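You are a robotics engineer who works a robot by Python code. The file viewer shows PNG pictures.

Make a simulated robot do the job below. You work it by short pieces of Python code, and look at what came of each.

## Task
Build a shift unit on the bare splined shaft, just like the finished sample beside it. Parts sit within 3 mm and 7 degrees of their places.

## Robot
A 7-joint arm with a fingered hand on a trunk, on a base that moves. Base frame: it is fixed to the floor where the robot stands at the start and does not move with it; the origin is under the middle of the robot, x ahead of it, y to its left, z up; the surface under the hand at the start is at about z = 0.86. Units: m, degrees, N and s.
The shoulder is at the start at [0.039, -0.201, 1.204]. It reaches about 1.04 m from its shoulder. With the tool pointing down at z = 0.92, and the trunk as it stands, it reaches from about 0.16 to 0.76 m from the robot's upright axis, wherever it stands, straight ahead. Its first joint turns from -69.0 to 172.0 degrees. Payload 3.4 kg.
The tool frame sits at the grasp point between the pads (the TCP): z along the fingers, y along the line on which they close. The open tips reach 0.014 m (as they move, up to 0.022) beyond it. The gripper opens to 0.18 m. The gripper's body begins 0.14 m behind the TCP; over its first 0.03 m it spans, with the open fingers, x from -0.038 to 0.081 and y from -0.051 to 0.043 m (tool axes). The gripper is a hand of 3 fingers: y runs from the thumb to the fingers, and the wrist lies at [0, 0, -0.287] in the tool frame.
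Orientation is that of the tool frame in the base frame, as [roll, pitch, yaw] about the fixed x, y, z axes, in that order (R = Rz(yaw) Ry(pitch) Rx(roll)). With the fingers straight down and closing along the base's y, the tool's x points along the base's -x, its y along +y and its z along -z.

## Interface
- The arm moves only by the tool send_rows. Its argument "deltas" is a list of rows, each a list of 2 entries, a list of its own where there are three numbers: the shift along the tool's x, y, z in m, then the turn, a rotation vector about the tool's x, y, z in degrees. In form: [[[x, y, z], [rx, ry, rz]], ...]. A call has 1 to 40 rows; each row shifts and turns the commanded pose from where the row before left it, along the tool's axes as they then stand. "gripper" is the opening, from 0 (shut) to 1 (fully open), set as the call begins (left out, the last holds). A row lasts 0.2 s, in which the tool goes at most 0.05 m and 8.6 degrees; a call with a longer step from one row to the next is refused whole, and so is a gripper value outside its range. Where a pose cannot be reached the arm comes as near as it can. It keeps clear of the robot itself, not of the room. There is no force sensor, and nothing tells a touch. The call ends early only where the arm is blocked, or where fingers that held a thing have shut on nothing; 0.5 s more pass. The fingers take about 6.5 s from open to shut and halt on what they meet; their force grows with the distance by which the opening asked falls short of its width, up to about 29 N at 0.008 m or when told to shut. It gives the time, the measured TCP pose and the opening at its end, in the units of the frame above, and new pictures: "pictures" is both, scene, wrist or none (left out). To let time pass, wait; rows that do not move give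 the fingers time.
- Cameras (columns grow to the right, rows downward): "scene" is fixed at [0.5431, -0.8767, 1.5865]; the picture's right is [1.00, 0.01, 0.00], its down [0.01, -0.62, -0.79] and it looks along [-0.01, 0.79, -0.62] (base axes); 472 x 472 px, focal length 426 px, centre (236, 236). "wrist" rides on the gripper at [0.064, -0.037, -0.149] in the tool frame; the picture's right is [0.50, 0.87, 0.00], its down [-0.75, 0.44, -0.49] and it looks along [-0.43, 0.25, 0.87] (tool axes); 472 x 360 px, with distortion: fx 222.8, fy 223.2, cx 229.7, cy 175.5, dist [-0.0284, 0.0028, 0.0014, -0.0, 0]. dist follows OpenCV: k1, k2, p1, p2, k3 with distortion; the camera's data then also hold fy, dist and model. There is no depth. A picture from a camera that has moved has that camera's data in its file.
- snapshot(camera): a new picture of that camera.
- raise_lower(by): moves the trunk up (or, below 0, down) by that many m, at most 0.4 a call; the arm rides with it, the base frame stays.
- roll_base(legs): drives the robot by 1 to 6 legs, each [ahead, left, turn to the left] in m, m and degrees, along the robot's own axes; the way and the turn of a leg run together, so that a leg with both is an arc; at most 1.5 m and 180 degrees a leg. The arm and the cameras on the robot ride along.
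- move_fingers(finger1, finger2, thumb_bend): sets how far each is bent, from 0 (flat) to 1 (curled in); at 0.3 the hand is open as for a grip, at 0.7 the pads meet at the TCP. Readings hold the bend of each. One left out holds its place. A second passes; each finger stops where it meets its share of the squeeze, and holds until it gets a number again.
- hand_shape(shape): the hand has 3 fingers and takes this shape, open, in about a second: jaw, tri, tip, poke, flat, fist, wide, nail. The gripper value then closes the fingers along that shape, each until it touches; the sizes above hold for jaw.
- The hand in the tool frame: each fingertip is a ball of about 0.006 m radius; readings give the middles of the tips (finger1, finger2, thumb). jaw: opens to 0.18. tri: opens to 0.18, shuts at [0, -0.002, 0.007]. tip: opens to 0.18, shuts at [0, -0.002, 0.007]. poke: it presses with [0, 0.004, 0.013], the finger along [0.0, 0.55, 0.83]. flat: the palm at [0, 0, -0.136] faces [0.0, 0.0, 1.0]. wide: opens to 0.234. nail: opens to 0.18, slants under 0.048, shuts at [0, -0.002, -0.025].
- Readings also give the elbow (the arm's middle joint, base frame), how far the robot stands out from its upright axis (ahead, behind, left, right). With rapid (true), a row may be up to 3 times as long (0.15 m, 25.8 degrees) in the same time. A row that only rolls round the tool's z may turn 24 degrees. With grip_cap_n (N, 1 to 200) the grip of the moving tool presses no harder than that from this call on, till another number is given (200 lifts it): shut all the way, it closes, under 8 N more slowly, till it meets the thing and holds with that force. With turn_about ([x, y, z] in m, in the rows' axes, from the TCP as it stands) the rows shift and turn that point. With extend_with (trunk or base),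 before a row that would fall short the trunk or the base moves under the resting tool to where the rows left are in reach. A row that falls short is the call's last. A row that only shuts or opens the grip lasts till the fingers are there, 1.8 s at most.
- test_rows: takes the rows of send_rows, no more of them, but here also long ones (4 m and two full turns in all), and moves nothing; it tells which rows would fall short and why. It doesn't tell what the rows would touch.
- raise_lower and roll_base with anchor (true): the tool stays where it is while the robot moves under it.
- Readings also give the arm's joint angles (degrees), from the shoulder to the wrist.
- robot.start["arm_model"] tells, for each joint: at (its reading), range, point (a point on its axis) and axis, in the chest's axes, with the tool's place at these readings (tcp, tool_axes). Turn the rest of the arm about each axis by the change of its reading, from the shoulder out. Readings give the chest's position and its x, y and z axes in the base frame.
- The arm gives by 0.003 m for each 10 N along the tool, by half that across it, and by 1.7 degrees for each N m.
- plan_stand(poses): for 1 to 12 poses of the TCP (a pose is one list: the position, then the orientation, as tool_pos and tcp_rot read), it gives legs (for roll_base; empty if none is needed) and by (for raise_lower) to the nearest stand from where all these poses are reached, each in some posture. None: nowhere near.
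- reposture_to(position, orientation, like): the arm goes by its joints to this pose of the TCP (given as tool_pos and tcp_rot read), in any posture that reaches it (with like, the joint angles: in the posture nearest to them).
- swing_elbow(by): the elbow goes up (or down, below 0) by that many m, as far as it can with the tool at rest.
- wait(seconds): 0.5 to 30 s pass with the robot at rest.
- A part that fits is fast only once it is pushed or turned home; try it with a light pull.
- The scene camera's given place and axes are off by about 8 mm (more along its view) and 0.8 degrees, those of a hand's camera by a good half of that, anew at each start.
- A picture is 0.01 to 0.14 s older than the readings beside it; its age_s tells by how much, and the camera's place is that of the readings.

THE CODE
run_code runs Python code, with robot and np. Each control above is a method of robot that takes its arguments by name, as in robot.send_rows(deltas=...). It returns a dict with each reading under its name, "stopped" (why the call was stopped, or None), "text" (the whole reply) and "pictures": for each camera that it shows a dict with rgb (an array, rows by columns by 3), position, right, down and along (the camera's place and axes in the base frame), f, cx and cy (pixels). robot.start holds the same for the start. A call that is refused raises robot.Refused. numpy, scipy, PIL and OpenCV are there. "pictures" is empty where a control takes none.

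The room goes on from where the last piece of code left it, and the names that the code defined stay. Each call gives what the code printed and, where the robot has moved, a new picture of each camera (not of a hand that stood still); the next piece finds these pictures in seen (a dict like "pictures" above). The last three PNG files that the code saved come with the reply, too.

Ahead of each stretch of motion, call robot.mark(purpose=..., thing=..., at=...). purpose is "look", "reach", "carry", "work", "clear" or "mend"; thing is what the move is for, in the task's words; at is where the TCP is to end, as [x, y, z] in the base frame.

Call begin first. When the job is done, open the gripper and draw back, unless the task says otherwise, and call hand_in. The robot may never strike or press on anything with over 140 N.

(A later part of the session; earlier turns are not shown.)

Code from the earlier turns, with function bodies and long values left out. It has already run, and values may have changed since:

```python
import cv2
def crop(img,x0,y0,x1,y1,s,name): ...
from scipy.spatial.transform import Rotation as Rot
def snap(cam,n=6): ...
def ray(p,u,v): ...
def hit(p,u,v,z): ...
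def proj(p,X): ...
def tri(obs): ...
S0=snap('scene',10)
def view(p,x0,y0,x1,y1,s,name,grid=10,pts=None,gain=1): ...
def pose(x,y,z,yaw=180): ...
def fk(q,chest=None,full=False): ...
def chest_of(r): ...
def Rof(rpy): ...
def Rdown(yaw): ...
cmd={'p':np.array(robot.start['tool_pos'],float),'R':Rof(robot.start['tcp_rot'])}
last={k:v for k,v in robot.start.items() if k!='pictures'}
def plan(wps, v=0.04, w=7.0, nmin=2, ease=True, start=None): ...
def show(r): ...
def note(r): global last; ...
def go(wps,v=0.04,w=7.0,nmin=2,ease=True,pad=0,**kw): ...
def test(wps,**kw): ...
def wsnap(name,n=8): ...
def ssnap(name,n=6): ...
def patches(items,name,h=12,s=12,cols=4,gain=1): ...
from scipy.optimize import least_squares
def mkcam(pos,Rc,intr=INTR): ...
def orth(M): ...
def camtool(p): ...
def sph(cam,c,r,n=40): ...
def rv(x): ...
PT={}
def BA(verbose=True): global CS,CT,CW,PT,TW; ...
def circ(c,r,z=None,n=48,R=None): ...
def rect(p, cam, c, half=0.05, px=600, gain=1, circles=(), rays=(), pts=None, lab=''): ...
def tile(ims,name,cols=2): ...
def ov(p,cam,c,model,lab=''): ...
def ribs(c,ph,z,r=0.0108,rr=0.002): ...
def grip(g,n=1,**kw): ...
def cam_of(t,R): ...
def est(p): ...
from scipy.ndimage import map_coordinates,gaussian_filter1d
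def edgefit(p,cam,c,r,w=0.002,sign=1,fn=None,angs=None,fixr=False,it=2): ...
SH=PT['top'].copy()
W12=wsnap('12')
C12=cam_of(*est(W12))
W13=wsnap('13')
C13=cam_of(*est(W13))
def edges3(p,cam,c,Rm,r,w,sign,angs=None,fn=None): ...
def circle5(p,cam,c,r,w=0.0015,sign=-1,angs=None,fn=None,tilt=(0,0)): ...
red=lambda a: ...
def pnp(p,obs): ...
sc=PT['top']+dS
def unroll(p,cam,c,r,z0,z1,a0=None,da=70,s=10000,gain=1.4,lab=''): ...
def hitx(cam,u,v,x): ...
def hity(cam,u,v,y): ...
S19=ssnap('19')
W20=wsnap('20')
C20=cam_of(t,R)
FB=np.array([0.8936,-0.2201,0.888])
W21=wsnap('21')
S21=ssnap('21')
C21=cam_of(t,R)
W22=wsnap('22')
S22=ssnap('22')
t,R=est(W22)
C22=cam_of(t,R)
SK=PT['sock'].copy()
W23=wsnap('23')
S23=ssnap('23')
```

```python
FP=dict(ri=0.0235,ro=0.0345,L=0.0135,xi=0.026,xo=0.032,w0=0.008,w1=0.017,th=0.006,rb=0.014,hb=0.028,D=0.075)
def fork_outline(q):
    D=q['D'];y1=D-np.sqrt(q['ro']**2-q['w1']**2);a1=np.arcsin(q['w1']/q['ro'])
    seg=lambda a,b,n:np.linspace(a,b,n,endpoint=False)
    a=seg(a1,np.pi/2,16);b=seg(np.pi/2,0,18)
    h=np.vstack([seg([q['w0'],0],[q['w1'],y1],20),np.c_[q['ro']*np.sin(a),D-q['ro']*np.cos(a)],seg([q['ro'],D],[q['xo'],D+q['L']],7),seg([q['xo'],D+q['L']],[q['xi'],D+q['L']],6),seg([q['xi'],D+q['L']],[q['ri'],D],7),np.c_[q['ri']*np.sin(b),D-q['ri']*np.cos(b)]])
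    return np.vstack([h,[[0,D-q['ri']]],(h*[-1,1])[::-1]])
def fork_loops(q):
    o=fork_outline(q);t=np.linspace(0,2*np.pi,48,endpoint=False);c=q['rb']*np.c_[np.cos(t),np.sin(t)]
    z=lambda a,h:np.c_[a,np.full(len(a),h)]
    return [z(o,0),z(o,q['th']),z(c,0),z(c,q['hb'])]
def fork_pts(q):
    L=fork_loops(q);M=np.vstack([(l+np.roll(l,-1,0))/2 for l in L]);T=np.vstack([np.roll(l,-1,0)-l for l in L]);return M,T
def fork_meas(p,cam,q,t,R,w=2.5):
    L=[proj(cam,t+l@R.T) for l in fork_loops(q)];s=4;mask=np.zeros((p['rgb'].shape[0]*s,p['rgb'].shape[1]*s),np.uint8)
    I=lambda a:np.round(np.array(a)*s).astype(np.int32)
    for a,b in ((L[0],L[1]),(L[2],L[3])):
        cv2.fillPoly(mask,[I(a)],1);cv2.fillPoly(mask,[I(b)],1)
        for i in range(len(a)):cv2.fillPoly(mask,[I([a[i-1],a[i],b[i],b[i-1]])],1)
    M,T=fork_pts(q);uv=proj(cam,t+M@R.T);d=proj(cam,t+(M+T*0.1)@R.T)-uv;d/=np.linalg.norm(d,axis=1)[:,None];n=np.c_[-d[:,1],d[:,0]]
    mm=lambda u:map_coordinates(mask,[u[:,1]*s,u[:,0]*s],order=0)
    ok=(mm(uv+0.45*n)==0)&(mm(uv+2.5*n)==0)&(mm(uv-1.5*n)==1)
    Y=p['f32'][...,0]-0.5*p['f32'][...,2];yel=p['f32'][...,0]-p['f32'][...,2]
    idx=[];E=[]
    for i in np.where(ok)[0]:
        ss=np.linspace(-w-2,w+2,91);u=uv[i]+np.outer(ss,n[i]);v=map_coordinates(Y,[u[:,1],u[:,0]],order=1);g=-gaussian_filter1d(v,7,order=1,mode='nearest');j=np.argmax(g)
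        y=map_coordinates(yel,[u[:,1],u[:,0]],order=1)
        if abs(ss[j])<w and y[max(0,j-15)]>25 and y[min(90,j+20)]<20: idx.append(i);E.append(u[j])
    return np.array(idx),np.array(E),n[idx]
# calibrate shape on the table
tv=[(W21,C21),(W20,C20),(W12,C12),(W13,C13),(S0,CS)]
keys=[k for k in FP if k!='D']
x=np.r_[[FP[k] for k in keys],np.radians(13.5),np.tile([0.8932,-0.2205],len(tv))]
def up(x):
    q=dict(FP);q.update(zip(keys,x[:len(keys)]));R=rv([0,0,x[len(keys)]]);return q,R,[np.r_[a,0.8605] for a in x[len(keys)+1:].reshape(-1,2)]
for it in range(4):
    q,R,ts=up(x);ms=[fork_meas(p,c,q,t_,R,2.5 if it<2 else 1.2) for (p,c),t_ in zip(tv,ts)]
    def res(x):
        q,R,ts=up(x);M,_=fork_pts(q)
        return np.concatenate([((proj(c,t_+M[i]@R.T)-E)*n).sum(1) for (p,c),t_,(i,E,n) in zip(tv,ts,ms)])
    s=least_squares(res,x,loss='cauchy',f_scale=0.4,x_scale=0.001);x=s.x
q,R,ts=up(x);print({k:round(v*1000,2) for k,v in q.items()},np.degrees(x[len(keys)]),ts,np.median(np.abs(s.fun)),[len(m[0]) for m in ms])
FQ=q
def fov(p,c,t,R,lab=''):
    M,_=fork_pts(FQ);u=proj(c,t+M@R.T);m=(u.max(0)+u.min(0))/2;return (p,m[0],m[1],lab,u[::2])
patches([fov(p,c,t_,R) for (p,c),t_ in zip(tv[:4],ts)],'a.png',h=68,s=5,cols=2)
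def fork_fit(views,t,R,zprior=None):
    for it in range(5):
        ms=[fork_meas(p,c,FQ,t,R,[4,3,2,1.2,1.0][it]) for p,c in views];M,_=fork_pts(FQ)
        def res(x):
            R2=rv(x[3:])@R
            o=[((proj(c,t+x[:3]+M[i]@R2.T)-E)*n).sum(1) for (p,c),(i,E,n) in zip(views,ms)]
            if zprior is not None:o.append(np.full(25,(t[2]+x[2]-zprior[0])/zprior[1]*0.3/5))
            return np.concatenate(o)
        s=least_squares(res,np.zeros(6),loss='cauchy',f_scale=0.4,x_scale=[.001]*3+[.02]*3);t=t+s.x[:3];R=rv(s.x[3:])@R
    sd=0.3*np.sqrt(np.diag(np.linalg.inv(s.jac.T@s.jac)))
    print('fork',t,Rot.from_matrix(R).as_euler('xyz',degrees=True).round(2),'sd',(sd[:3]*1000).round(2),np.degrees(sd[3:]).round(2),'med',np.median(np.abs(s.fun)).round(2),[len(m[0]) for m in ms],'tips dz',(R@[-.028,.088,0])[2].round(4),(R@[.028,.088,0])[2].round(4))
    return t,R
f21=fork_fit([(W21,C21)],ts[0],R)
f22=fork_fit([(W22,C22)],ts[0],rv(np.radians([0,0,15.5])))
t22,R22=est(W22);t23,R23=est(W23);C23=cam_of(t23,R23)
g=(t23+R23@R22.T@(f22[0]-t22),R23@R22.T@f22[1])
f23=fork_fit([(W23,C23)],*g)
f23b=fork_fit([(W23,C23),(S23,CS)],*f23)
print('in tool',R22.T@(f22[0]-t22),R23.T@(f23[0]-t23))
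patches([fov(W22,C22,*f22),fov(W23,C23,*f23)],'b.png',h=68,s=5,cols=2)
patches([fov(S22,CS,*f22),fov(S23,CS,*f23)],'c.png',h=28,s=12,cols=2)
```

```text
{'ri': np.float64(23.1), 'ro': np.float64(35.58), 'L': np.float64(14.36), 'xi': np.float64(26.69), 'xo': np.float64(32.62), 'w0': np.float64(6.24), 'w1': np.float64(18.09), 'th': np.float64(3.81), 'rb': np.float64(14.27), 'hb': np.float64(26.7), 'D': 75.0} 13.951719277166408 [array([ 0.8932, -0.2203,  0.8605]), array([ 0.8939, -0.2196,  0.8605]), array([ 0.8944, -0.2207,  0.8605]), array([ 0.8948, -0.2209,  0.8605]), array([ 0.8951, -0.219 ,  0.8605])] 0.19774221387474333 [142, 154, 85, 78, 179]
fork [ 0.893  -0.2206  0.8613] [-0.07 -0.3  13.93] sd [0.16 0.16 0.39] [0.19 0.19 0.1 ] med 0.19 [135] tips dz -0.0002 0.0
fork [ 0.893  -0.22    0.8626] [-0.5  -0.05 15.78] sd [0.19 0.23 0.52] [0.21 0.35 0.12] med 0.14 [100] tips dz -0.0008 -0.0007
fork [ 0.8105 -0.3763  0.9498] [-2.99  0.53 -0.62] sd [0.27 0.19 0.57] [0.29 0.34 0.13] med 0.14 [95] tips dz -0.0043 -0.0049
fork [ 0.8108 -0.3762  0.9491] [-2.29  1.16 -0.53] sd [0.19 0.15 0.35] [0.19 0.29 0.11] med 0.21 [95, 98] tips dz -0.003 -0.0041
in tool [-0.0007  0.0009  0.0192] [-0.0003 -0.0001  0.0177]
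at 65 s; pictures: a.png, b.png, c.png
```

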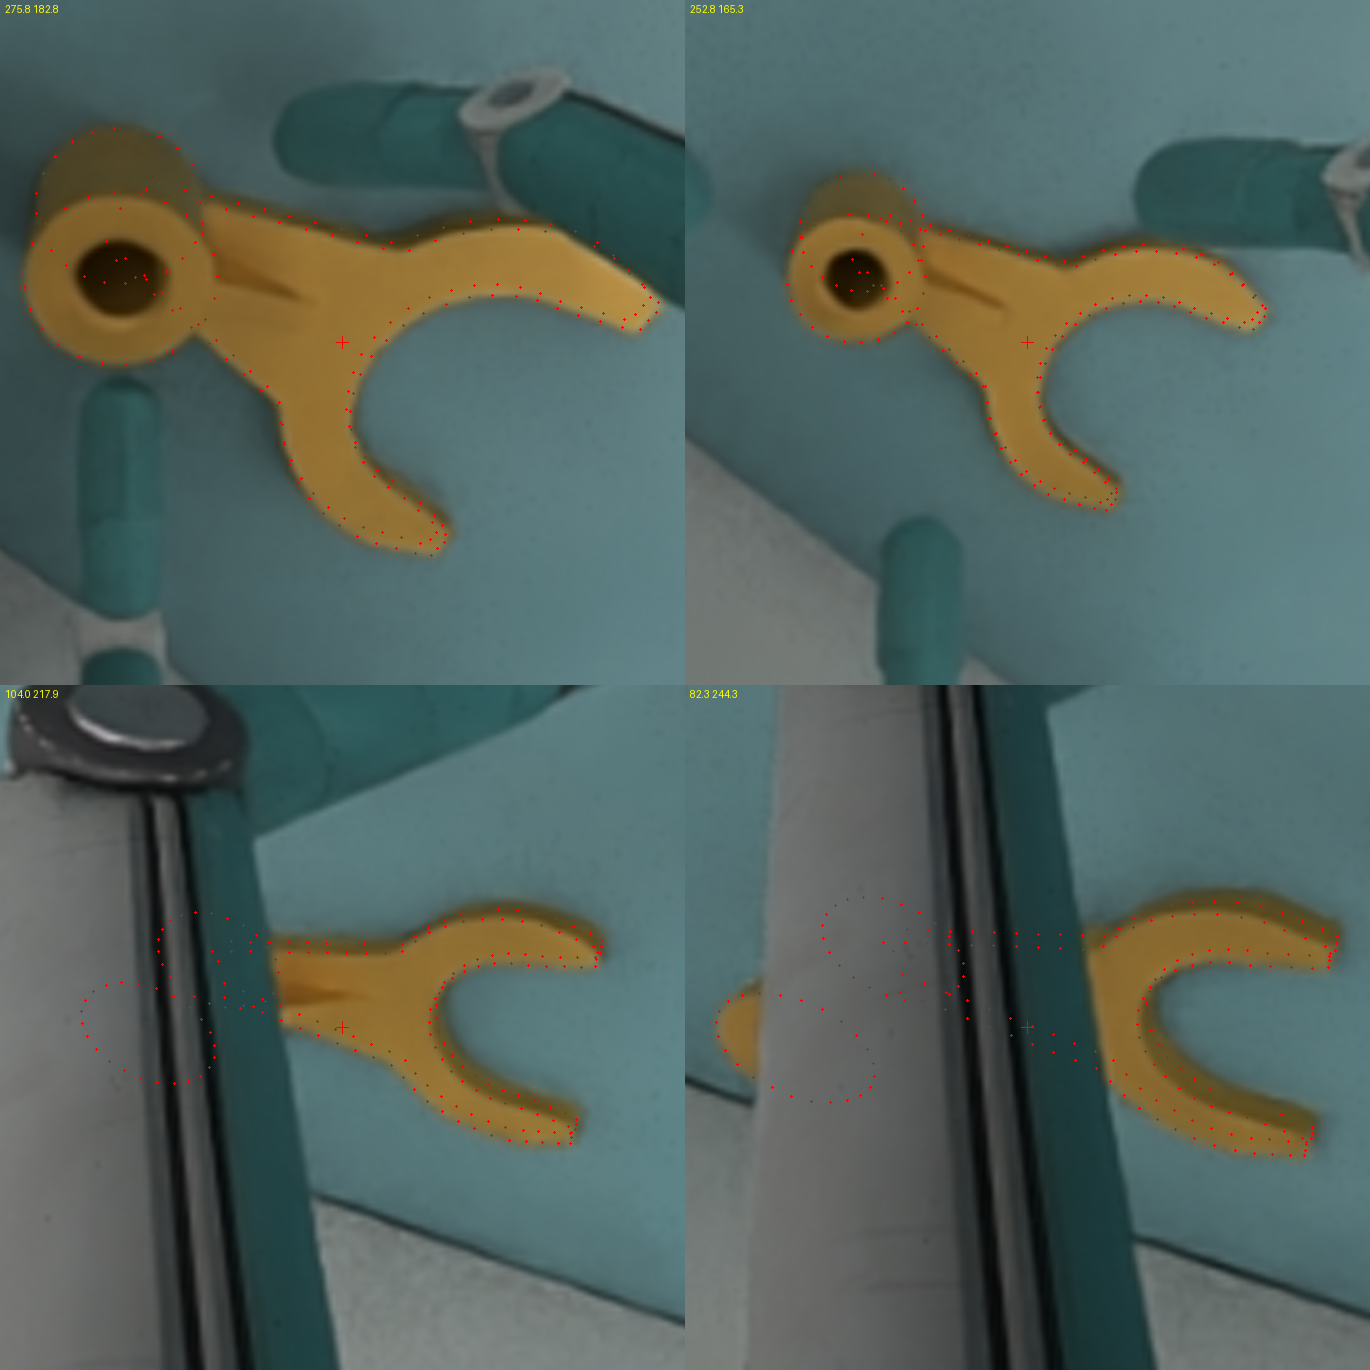

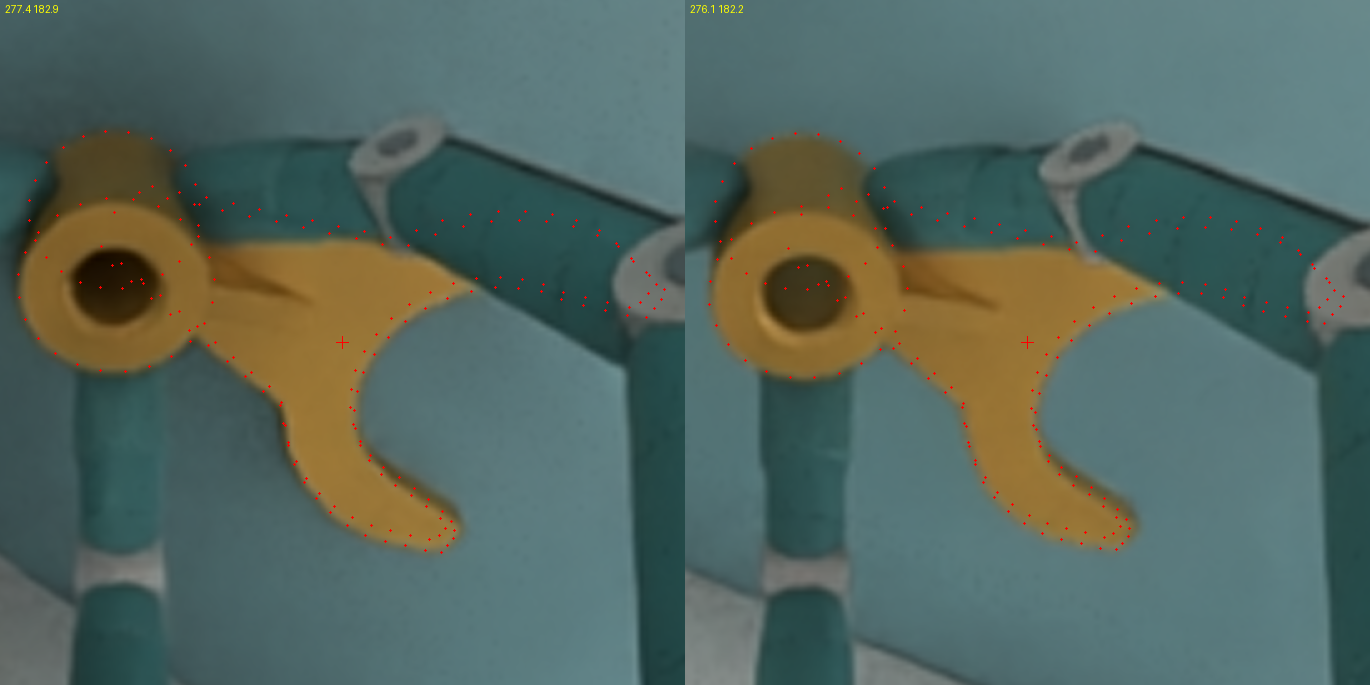

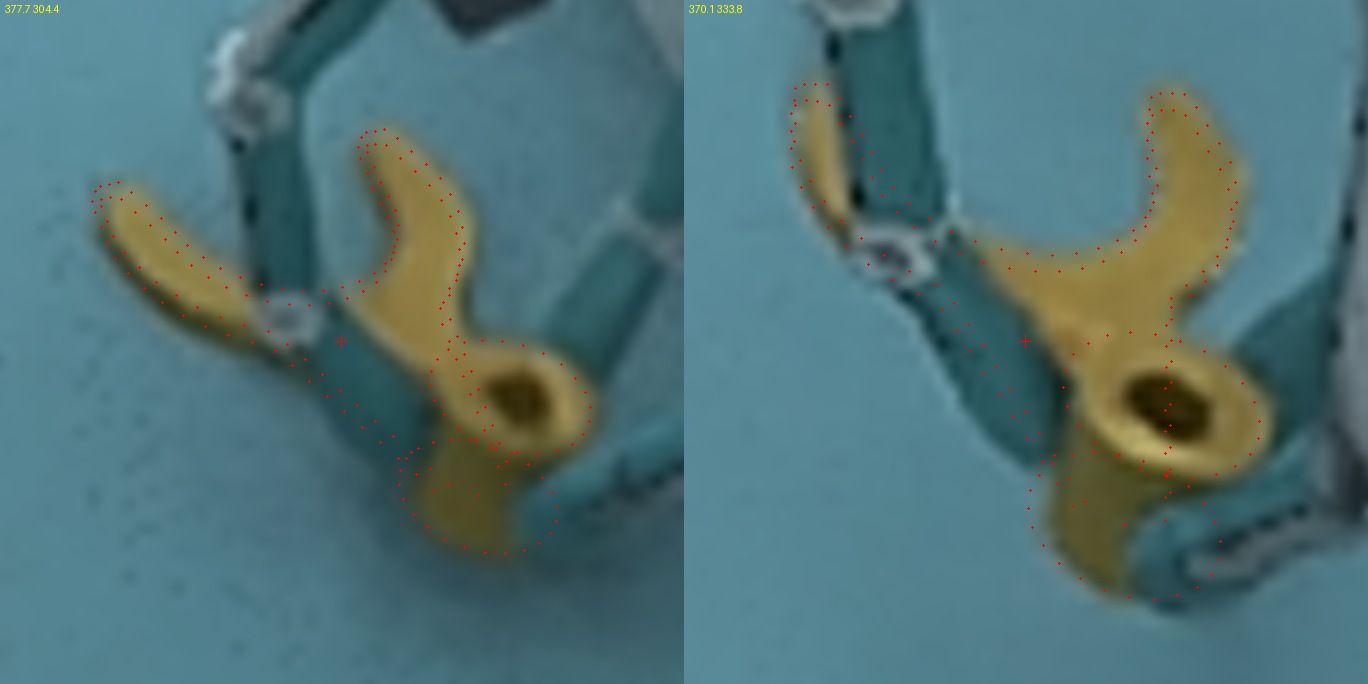

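```python
def fork_meas(p,cam,q,t,R,w=2.5):
    L=[proj(cam,t+l@R.T) for l in fork_loops(q)];s=4;mask=np.zeros((p['rgb'].shape[0]*s,p['rgb'].shape[1]*s),np.uint8)
    I=lambda a:np.round(np.array(a)*s).astype(np.int32)
    for a,b in ((L[0],L[1]),(L[2],L[3])):
        cv2.fillPoly(mask,[I(a)],1);cv2.fillPoly(mask,[I(b)],1)
        for i in range(len(a)):cv2.fillPoly(mask,[I([a[i-1],a[i],b[i],b[i-1]])],1)
    M,T=fork_pts(q);uv=proj(cam,t+M@R.T);d=proj(cam,t+(M+T*0.1)@R.T)-uv;d/=np.linalg.norm(d,axis=1)[:,None];n=np.c_[-d[:,1],d[:,0]]
    mm=lambda u:map_coordinates(mask,[u[:,1]*s,u[:,0]*s],order=0)
    ok=(mm(uv+0.45*n)==0)&(mm(uv+2.5*n)==0)&(mm(uv-1.5*n)==1)
    f=p['f32'];Y=f[...,2]-0.35*f[...,1];rat=f[...,2]/(f[...,1]+1)
    idx=[];E=[]
    for i in np.where(ok)[0]:
        ss=np.linspace(-w-2,w+2,91);u=uv[i]+np.outer(ss,n[i]);v=map_coordinates(Y,[u[:,1],u[:,0]],order=1);g=gaussian_filter1d(v,7,order=1,mode='nearest');j=np.argmax(g)
        a=u[j]-1.7*n[i];b=u[j]+2*n[i];S=lambda im,x:map_coordinates(im,[[x[1]],[x[0]]],order=1)[0]
        if abs(ss[j])<w and S(rat,a)<0.7 and S(f[...,0],b)>62 and S(Y,b)-S(Y,a)>12: idx.append(i);E.append(u[j])
    return np.array(idx),np.array(E),n[idx]
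x=np.r_[[FP[k] for k in keys],np.radians(13.9),np.tile([0.8932,-0.2205],len(tv))]
for it in range(4):
    q,R,ts=up(x);ms=[fork_meas(p,c,q,t_,R,2.5 if it<2 else 1.2) for (p,c),t_ in zip(tv,ts)]
    def res(x):
        q,R,ts=up(x);M,_=fork_pts(q)
        return np.concatenate([((proj(c,t_+M[i]@R.T)-E)*n).sum(1) for (p,c),t_,(i,E,n) in zip(tv,ts,ms)])
    s=least_squares(res,x,loss='cauchy',f_scale=0.4,x_scale=0.001);x=s.x
q,R,ts=up(x);print({k:round(float(v)*1000,2) for k,v in q.items()},np.degrees(x[len(keys)]),ts,np.median(np.abs(s.fun)),[len(m[0]) for m in ms])
FQ=q
f21=fork_fit([(W21,C21)],ts[0],R)
f22=fork_fit([(W22,C22)],ts[0],rv(np.radians([0,0,15.5])))
f22b=fork_fit([(W22,C22),(S22,CS)],*f22)
f23=fork_fit([(W23,C23)],*f23)
f23b=fork_fit([(W23,C23),(S23,CS)],*f23)
print('in tool',R22.T@(f22[0]-t22),R23.T@(f23[0]-t23))
patches([fov(W21,C21,*f21),fov(W13,C13,ts[3],R),fov(W22,C22,*f22),fov(W23,C23,*f23)],'b.png',h=68,s=5,cols=2)
```

```text
{'ri': 22.01, 'ro': 36.62, 'L': 13.9, 'xi': 25.15, 'xo': 32.99, 'w0': 7.17, 'w1': 18.69, 'th': 5.57, 'rb': 14.39, 'hb': 25.99, 'D': 75.0} 14.500979377968914 [array([ 0.8932, -0.2211,  0.8605]), array([ 0.894 , -0.2202,  0.8605]), array([ 0.8926, -0.2197,  0.8605]), array([ 0.8923, -0.22  ,  0.8605]), array([ 0.8946, -0.2221,  0.8605])] 0.2110332246079449 [101, 157, 133, 114, 158]
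fork [ 0.8936 -0.2207  0.8594] [ 0.68 -0.12 14.7 ] sd [0.17 0.29 0.58] [0.32 0.42 0.15] med 0.2 [98] tips dz 0.001 0.0011
fork [ 0.8959 -0.2188  0.8587] [ 0.54 -0.1  17.79] sd [0.92 1.09 1.92] [0.56 0.62 0.38] med 0.23 [62] tips dz 0.0008 0.0009
fork [ 0.8948 -0.2185  0.8574] [ 0.71  0.73 16.45] sd [0.49 0.67 1.2 ] [0.38 0.37 0.21] med 0.26 [67, 88] tips dz 0.0014 0.0007
fork [ 0.8146 -0.3741  0.9388] [ 0.39 -0.83  1.3 ] sd [0.35 0.31 1.09] [0.57 0.39 0.14] med 0.18 [85] tips dz 0.0002 0.001
fork [ 0.8118 -0.377   0.9494] [-5.03 -1.55  0.33] sd [0.23 0.18 0.49] [0.28 0.43 0.16] med 0.26 [66, 78] tips dz -0.0085 -0.0069
in tool [-0.0039  0.0013  0.023 ] [-0.0044  0.0022  0.0287]
at 65 s; pictures: b.png
```

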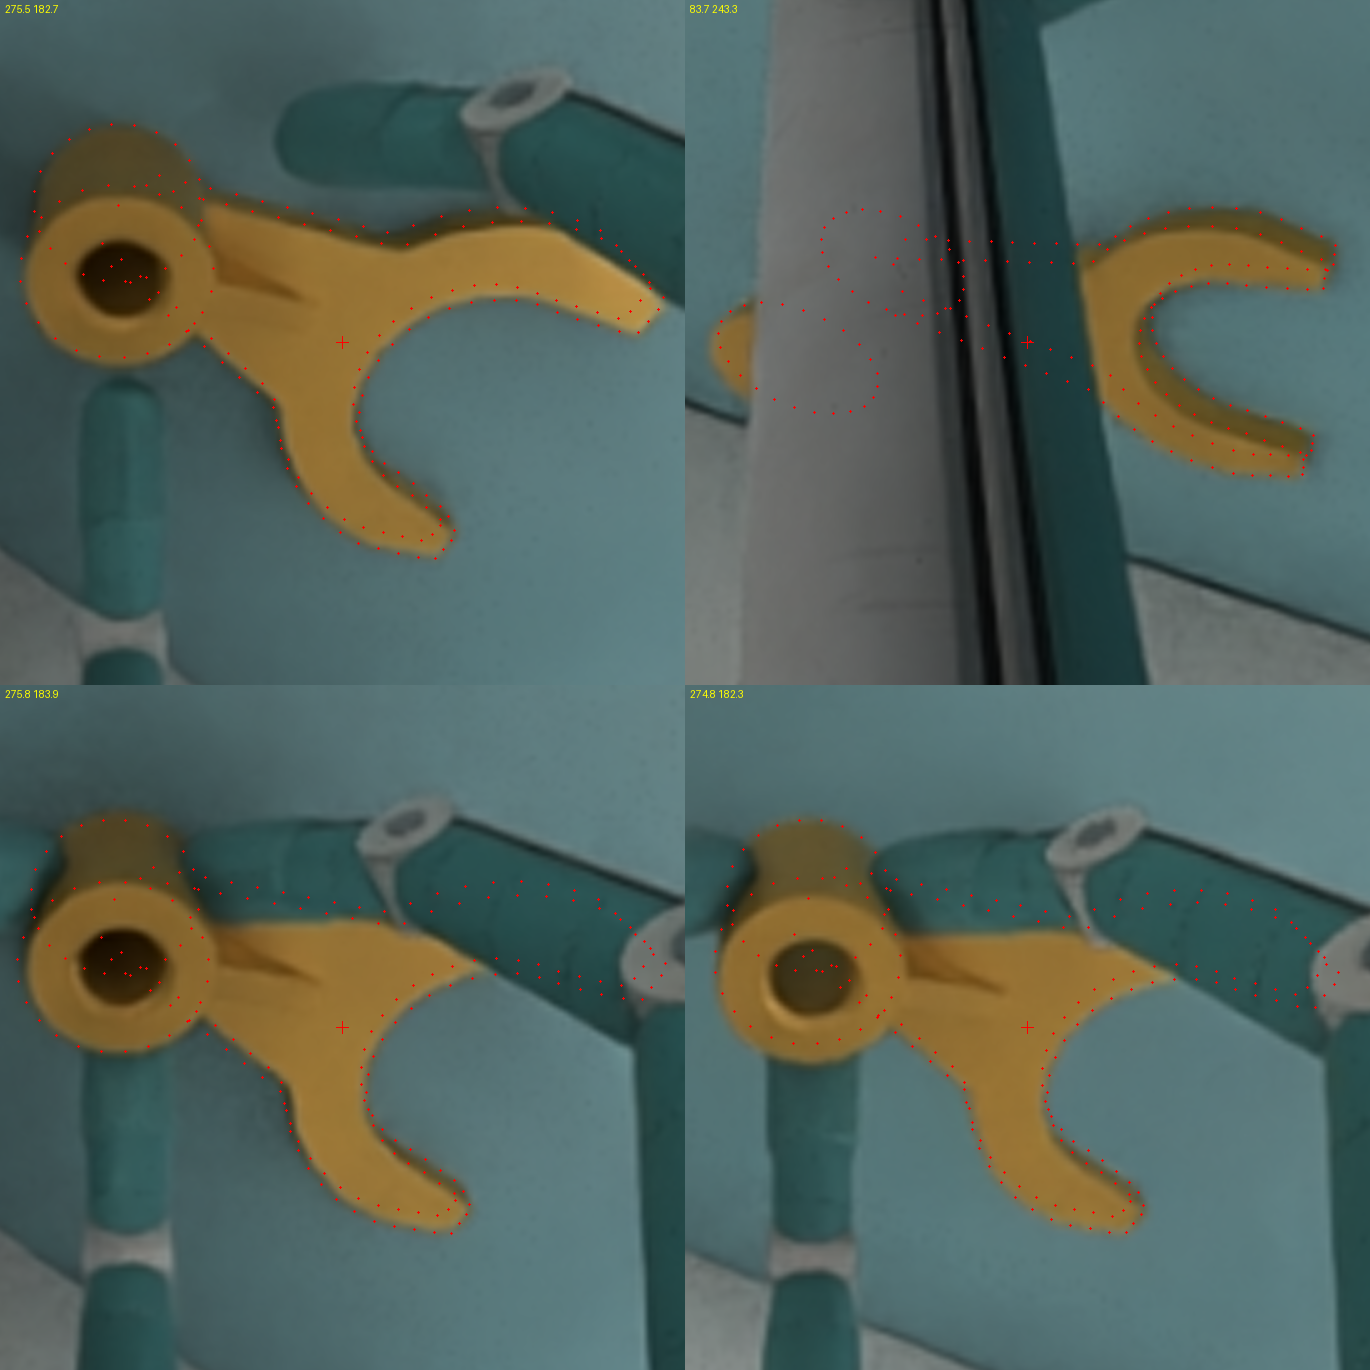

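```python
Q=dict(ri=0.0231,ro=0.0355,L=0.014,xi=0.0265,xo=0.0325,w0=0.0065,w1=0.018,th=0.006,rb=0.0142,hb=0.028,D=0.075)
FQ=Q
Lq=fork_loops(Q);M0=np.vstack([(l+np.roll(l,-1,0))/2 for l in (Lq[1],Lq[3])]);T0=np.vstack([np.roll(l,-1,0)-l for l in (Lq[1],Lq[3])])
keep=(M0[:,2]>0.02)|(M0[:,1]>0.02);M0=M0[keep];T0=T0[keep]
def top_meas(p,cam,M,t,R,w):
    uv=proj(cam,t+M@R.T);d=proj(cam,t+(M+T0*0.1)@R.T)-uv;d/=np.linalg.norm(d,axis=1)[:,None];n=np.c_[-d[:,1],d[:,0]]
    f=p['f32'];Y=f[...,0]-0.5*f[...,2];idx=[];E=[];S=lambda im,x:map_coordinates(im,[[x[1]],[x[0]]],order=1)[0]
    for i in range(len(M)):
        ss=np.linspace(-w-2,w+2,121);u=uv[i]+np.outer(ss,n[i]);v=map_coordinates(Y,[u[:,1],u[:,0]],order=1);g=-gaussian_filter1d(v,0.7/(ss[1]-ss[0]),order=1,mode='nearest');j=np.argmax(g)
        a=u[j]-1.7*n[i];b=u[j]+1.7*n[i]
        if abs(ss[j])<w and S(Y,a)>80 and S(Y,a)-S(Y,b)>25: idx.append(i);E.append(u[j])
    return np.array(idx),np.array(E),n[idx]
def top_fit(views,M,t,R,tool=None,ws=(4,3,2,1.2,1.0),fixlevel=False,zp=0.006):
    for w in ws:
        ms=[top_meas(p,c,M,t,R,w) for p,c in views]
        def res(x):
            R2=rv(x[3:])@R;t2=t+x[:3]
            o=[((proj(c,t2+M[i]@R2.T)-E)*n).sum(1)*(1 if 'dist' in c else 0.6) for (p,c),(i,E,n) in zip(views,ms)]
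            if tool is not None:o.append(np.tile((tool[1].T@(t2+R2@[0,0,0.0148]-tool[0])-[0,0.001,zp])/np.array([0.001,0.001,0.0007])*0.1,25))
            if fixlevel:o.append(np.tile(np.r_[(t2[2]-0.8605)*1000,R2[2,:2]*100],25))
            return np.concatenate(o)
        s=least_squares(res,np.zeros(6),loss='cauchy',f_scale=0.4,x_scale=[.001]*3+[.02]*3);t=t+s.x[:3];R=rv(s.x[3:])@R
    sd=0.4*np.sqrt(np.diag(np.linalg.inv(s.jac.T@s.jac)))
    print('fork',t,Rot.from_matrix(R).as_euler('xyz',degrees=True).round(2),'sd',(sd[:3]*1000).round(2),np.degrees(sd[3:]).round(2),'med',np.median(np.abs(s.fun)).round(2),[len(m[0]) for m in ms],'tips z',(t+R@[-.028,.088,0])[2].round(4),(t+R@[.028,.088,0])[2].round(4), 'pivot',None if tool is None else tool[1].T@(t+R@[0,0,0.0148]-tool[0]))
    return t,R
f21=top_fit([(W21,C21)],M0,np.array([0.893,-0.2206,0.8605]),rv(np.radians([0,0,14])),fixlevel=True)
i,E,n=top_meas(W21,C21,M0,*f21,1.2);M1=M0.copy()
for a,e in zip(i,E):M1[a]=f21[1].T@(hit(C21,*e,f21[0][2]+M0[a,2])-f21[0])
top_fit([(W20,C20)],M1,*f21);top_fit([(S0,CS)],M0,*f21,fixlevel=True)
f22=top_fit([(W22,C22)],M1,f21[0],rv(np.radians([0,0,15.8])),(t22,R22))
g=(t23+R23@R22.T@(f22[0]-t22),R23@R22.T@f22[1])
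f23=top_fit([(W23,C23)],M1,*g,(t23,R23))
top_fit([(W23,C23)],M1,*f23);top_fit([(W23,C23),(S23,CS)],M1,*f23,(t23,R23))
patches([fov(W21,C21,*f21),fov(W13,C13,*f21),fov(W22,C22,*f22),fov(W23,C23,*f23)],'b.png',h=68,s=5,cols=2)
```

```text
fork [ 0.893  -0.2211  0.8604] [-0.06  0.01 14.44] sd [0.11 0.09 0.08] [0.05 0.05 0.11] med 0.1 [162] tips z 0.8603 0.8603 pivot None
fork [ 0.8935 -0.2205  0.8609] [-0.02 -0.06 14.44] sd [0.33 0.32 0.87] [0.34 0.31 0.17] med 0.15 [169] tips z 0.8609 0.8609 pivot None
fork [ 0.8941 -0.2216  0.8605] [-0.01 -0.   14.71] sd [0.52 0.34 0.08] [0.05 0.05 0.46] med 0.08 [153] tips z 0.8605 0.8605 pivot None
fork [ 0.8934 -0.2202  0.8611] [-0.56 -0.24 16.52] sd [0.24 0.22 0.42] [0.18 0.34 0.15] med 0.1 [118] tips z 0.8601 0.8604 pivot [-0.001   0.0008  0.0058]
fork [ 0.8116 -0.3762  0.9469] [-2.59  0.36  0.34] sd [0.29 0.17 0.43] [0.19 0.36 0.17] med 0.1 [116] tips z 0.9431 0.9428 pivot [-0.0014  0.0006  0.0058]
fork [ 0.8116 -0.3762  0.9469] [-2.57  0.32  0.38] sd [0.44 0.27 0.74] [0.26 0.37 0.2 ] med 0.11 [116] tips z 0.9431 0.9428 pivot None
fork [ 0.8115 -0.3763  0.9471] [-2.64  0.45  0.27] sd [0.25 0.15 0.37] [0.17 0.32 0.15] med 0.13 [116, 111] tips z 0.9433 0.9429 pivot [-0.0013  0.0006  0.0056]
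at 65 s; pictures: b.png
```

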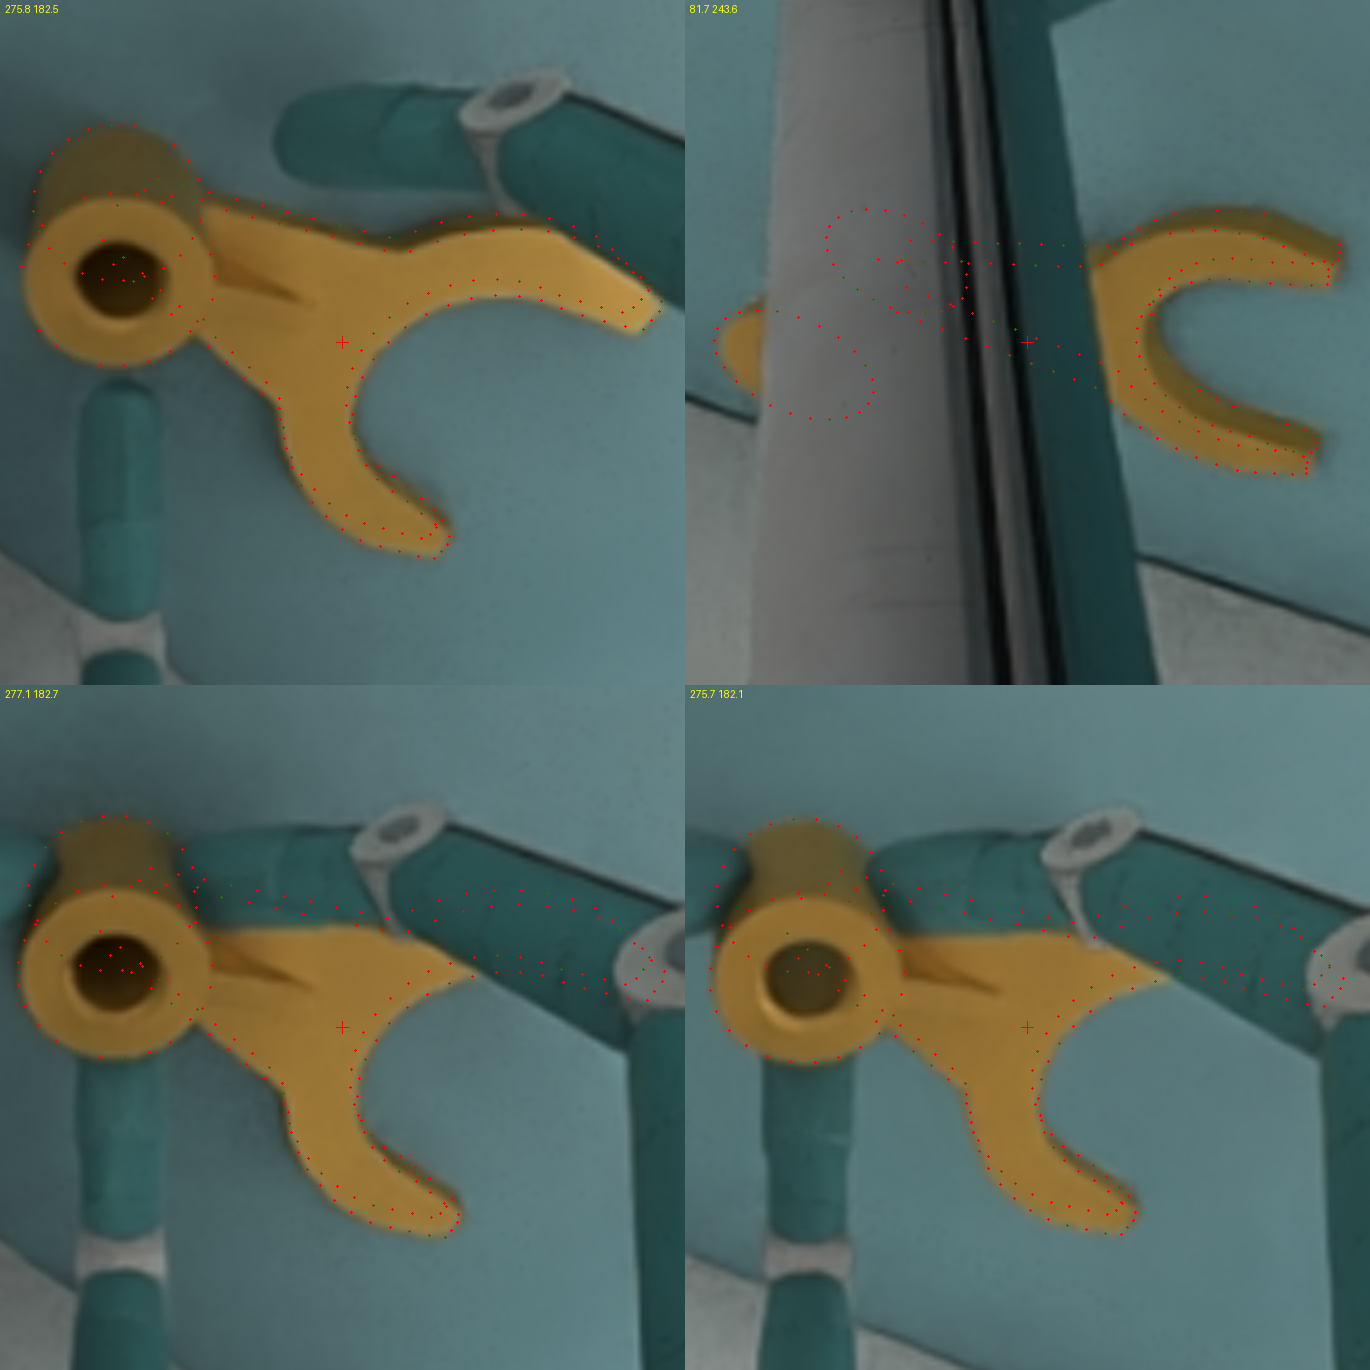

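```python
FT=(R23.T@(f23[0]-t23),R23.T@f23[1])
def tool_for(tf,Rf,FT):
    R=Rf@FT[1].T;return np.array(tf)-R@FT[0],R
r=robot.roll_base(legs=[[-0.18,0,0]]);note(r)
W24=wsnap('24',2);t,R=est(W24)
cmd['p'],cmd['R']=t.copy(),R.copy()
dv=np.r_[(SH-SK)[:2],0];dv/=np.linalg.norm(dv);RF=rv([0,0,np.arctan2(dv[1],dv[0])-np.pi/2])
tp,Rp=tool_for(SK-0.048*dv+[0,0,0.005],RF,FT);print(tp)
go([([0.53,tp[1],0.967],Rp),(tp+[0.003,0,0.012],Rp),(tp,Rp)],v=0.02)
W25=wsnap('25');S25=ssnap('25');t,R=est(W25);C25=cam_of(t,R);print(t)
f25=top_fit([(W25,C25)],M1,t+R@FT[0],R@FT[1],(t,R))
view(W25,0,0,472,360,3,'a.png',grid=20,pts=proj(C25,np.array(list(PT.values()))))
view(S25,165,280,255,390,9,'b.png')
patches([fov(W25,C25,*f25)],'c.png',h=68,s=8,cols=2)
```

```text
t 66.4 stop None pos [0.6274, -0.3789, 0.9691] rot [-179.8, -0.3, 178.5] open 0.0267 | cmd [ 0.81  -0.375  0.968] err mm [-182.6   -3.9    1.1]
  tips [[0.0131, 0.009, 0.0064], [-0.0151, 0.0088, 0.006], [-0.0002, -0.0166, 0.0057]] bend [0.66, 0.65, 0.64] q [99.3, 43.9, -91.5, 91.6, 94.1, -92.9, -41.0] elbow [0.3122, -0.5668, 1.2392] chest [-0.0003, -0.1271, 1.2114] base [-0.0224, -0.1216, 0.0]
[ 0.4934 -0.3845  0.9453]
t 68.8 stop None pos [0.4935, -0.3841, 0.9454] rot [177.4, 0.0, 178.9] open 0.0266 | cmd [ 0.4934 -0.3845  0.9453] err mm [0.0949 0.4102 0.0824]
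  tips [[0.013, 0.0079, 0.0055], [-0.0151, 0.0088, 0.006], [-0.0002, -0.0166, 0.0057]] bend [0.66, 0.65, 0.64] q [97.6, 61.8, -90.7, 121.3, 94.2, -89.5, -29.5] elbow [0.2239, -0.648, 1.2272] chest [-0.0007, -0.1276, 1.2117] base [-0.0222, -0.1215, 0.0]
[ 0.4938 -0.3844  0.9455]
fork [ 0.4951 -0.3836  0.9247] [0.43 0.45 0.66] sd [0.3  0.19 0.44] [0.19 0.38 0.16] med 0.1 [99] tips z 0.9256 0.9252 pivot [-0.0013  0.0005  0.006 ]
at 69 s; pictures: scene, wrist, a.png, b.png, c.png
```

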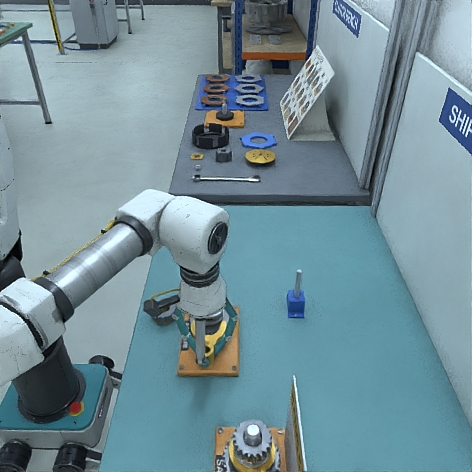

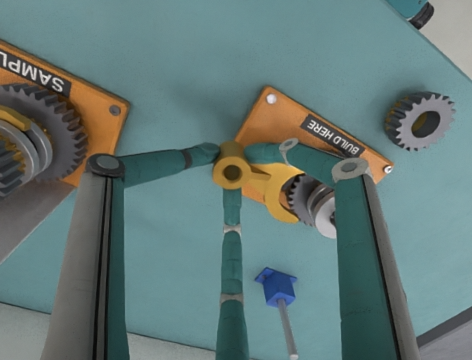

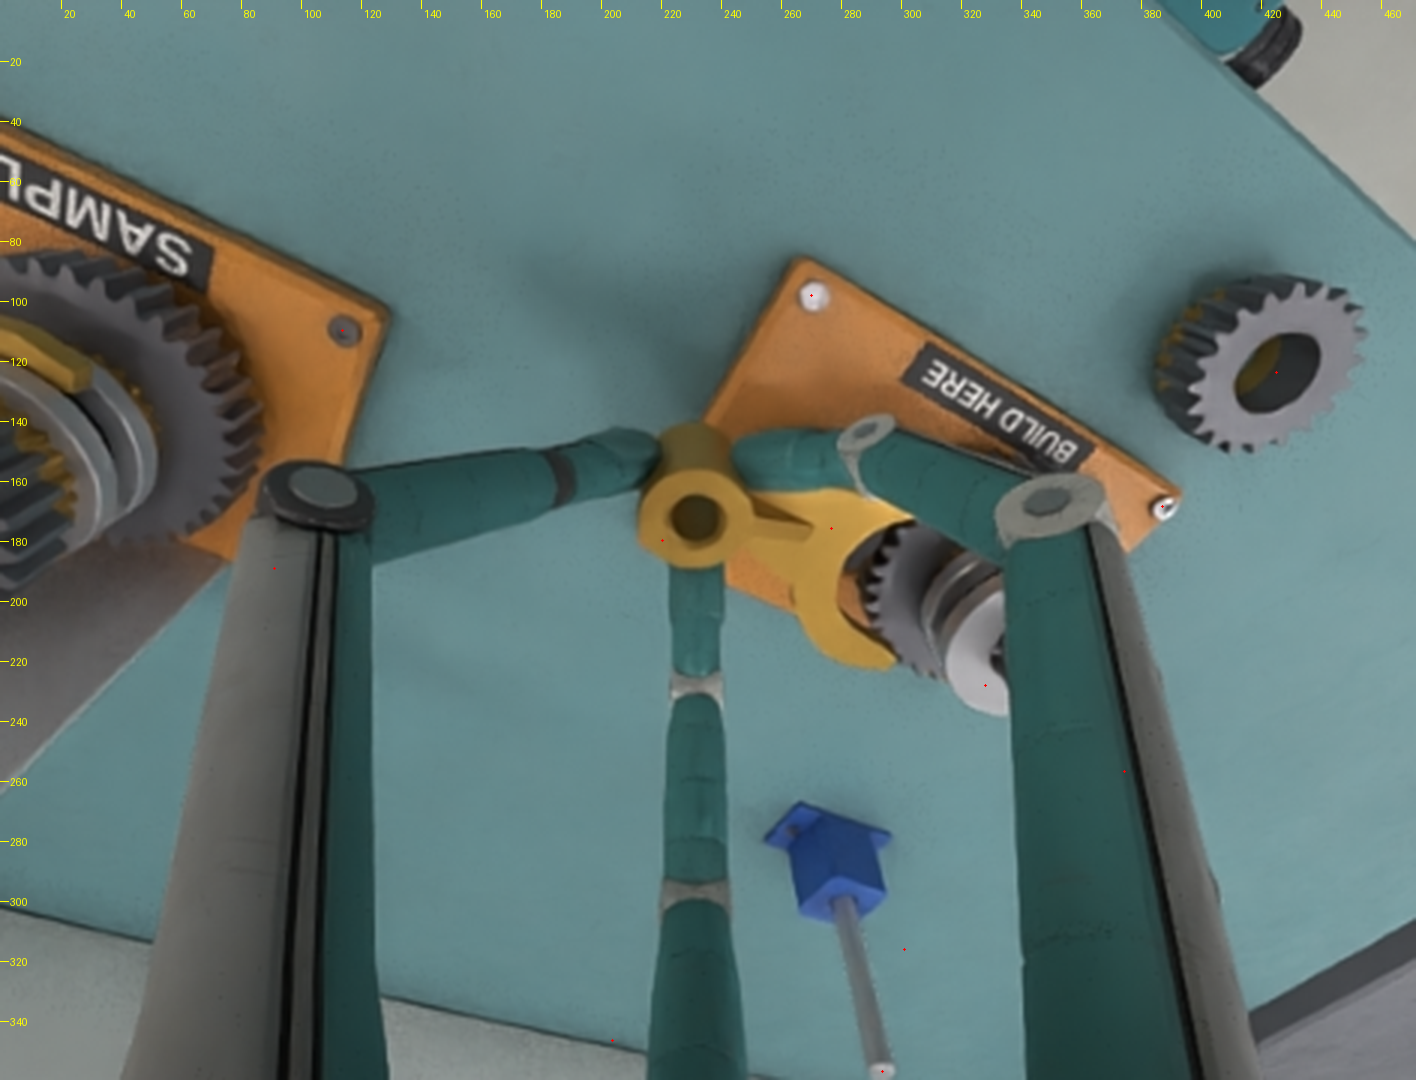

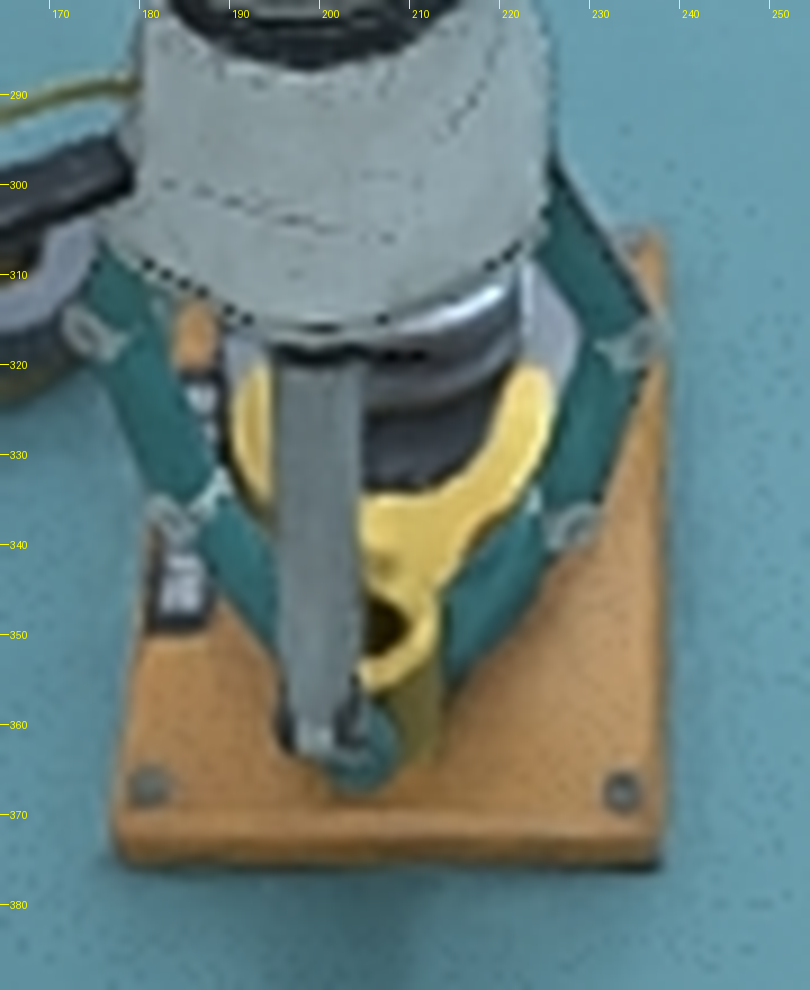

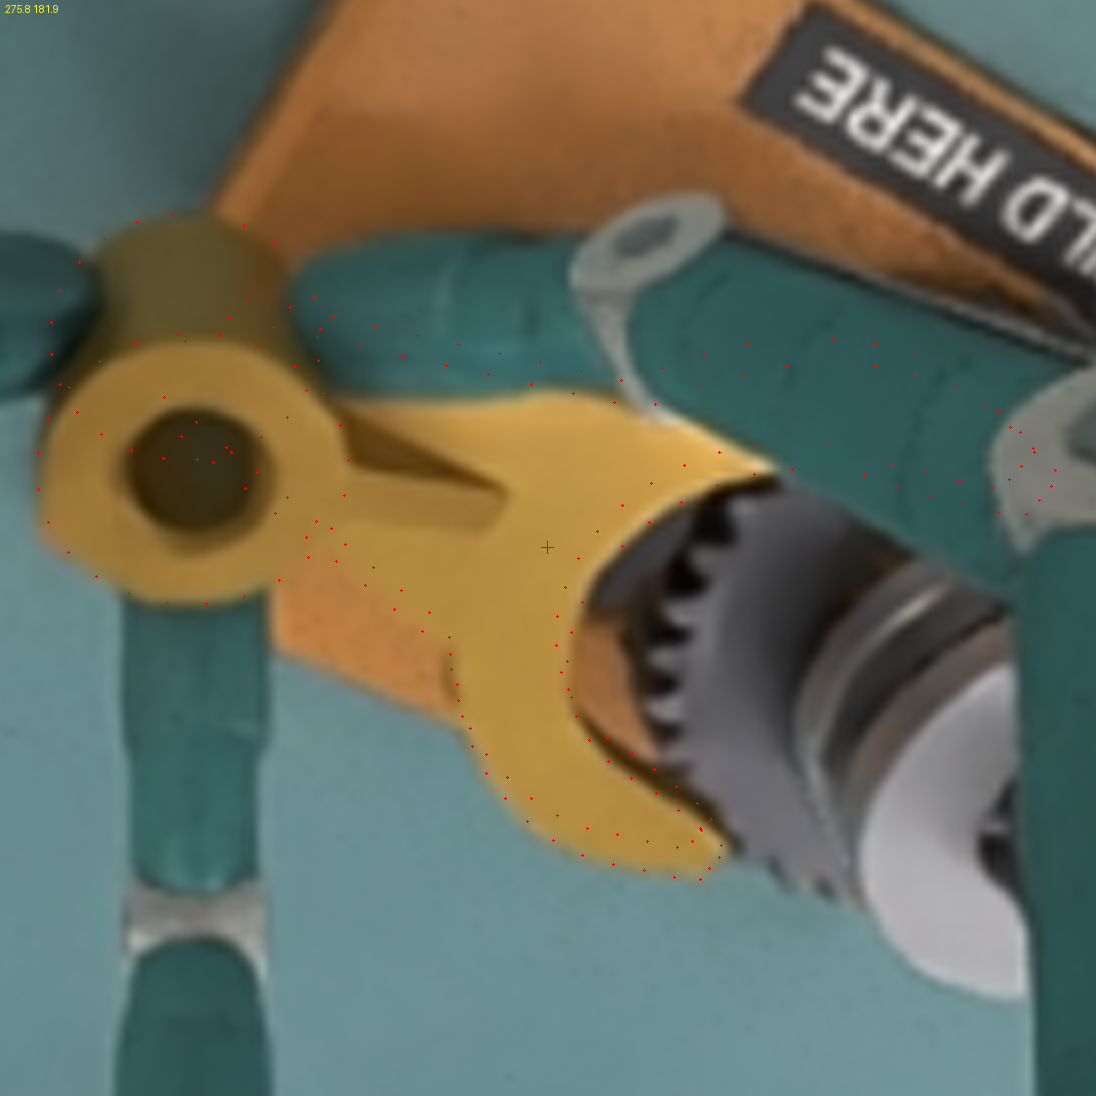

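```python
o={'b1':(271.0,98.2),'b4':(387.6,168.8),'small':(425.5,123.8),'s1':(114.3,109.6),'rail':(293.4,356.4)}
patches([(W25,*uv,n) for n,uv in o.items()],'a.png',h=17,s=8,cols=5)
t,R=pnp(W25,o);C25=cam_of(t,R);print(t)
f25=top_fit([(W25,C25)],M1,t+R@FT[0],R@FT[1],(t,R));print(t+R@FT[0],Rot.from_matrix(R@FT[1]).as_euler('xyz',degrees=True))
tile([unroll(W25,C25,sc,0.029,0.9,0.97,lab='sample'),unroll(W25,C25,SH,0.029,0.9,0.97,lab='build'),unroll(S19,CS,SH,0.029,0.9,0.97,lab='build scene')],'b.png',4)
view(W25,0,80,100,200,9,'c.png',gain=1.4)
```

```text
pnp [ 0.1642 -0.5652 -0.0681] [-0.01   -0.0595  0.0628] res [-0.3 -0.  -0.1 -0.2  0.   0.1  0.  -0.   0.5  0.1]
[ 0.494  -0.385   0.9455]
fork [ 0.4953 -0.3842  0.9247] [0.42 0.4  0.72] sd [0.3  0.19 0.44] [0.19 0.38 0.16] med 0.1 [99] tips z 0.9255 0.9251 pivot [-0.0013  0.0005  0.006 ]
[ 0.4954 -0.3841  0.9249] [0.1062 0.0492 0.5517]
at 69 s; pictures: a.png, b.png, c.png
```

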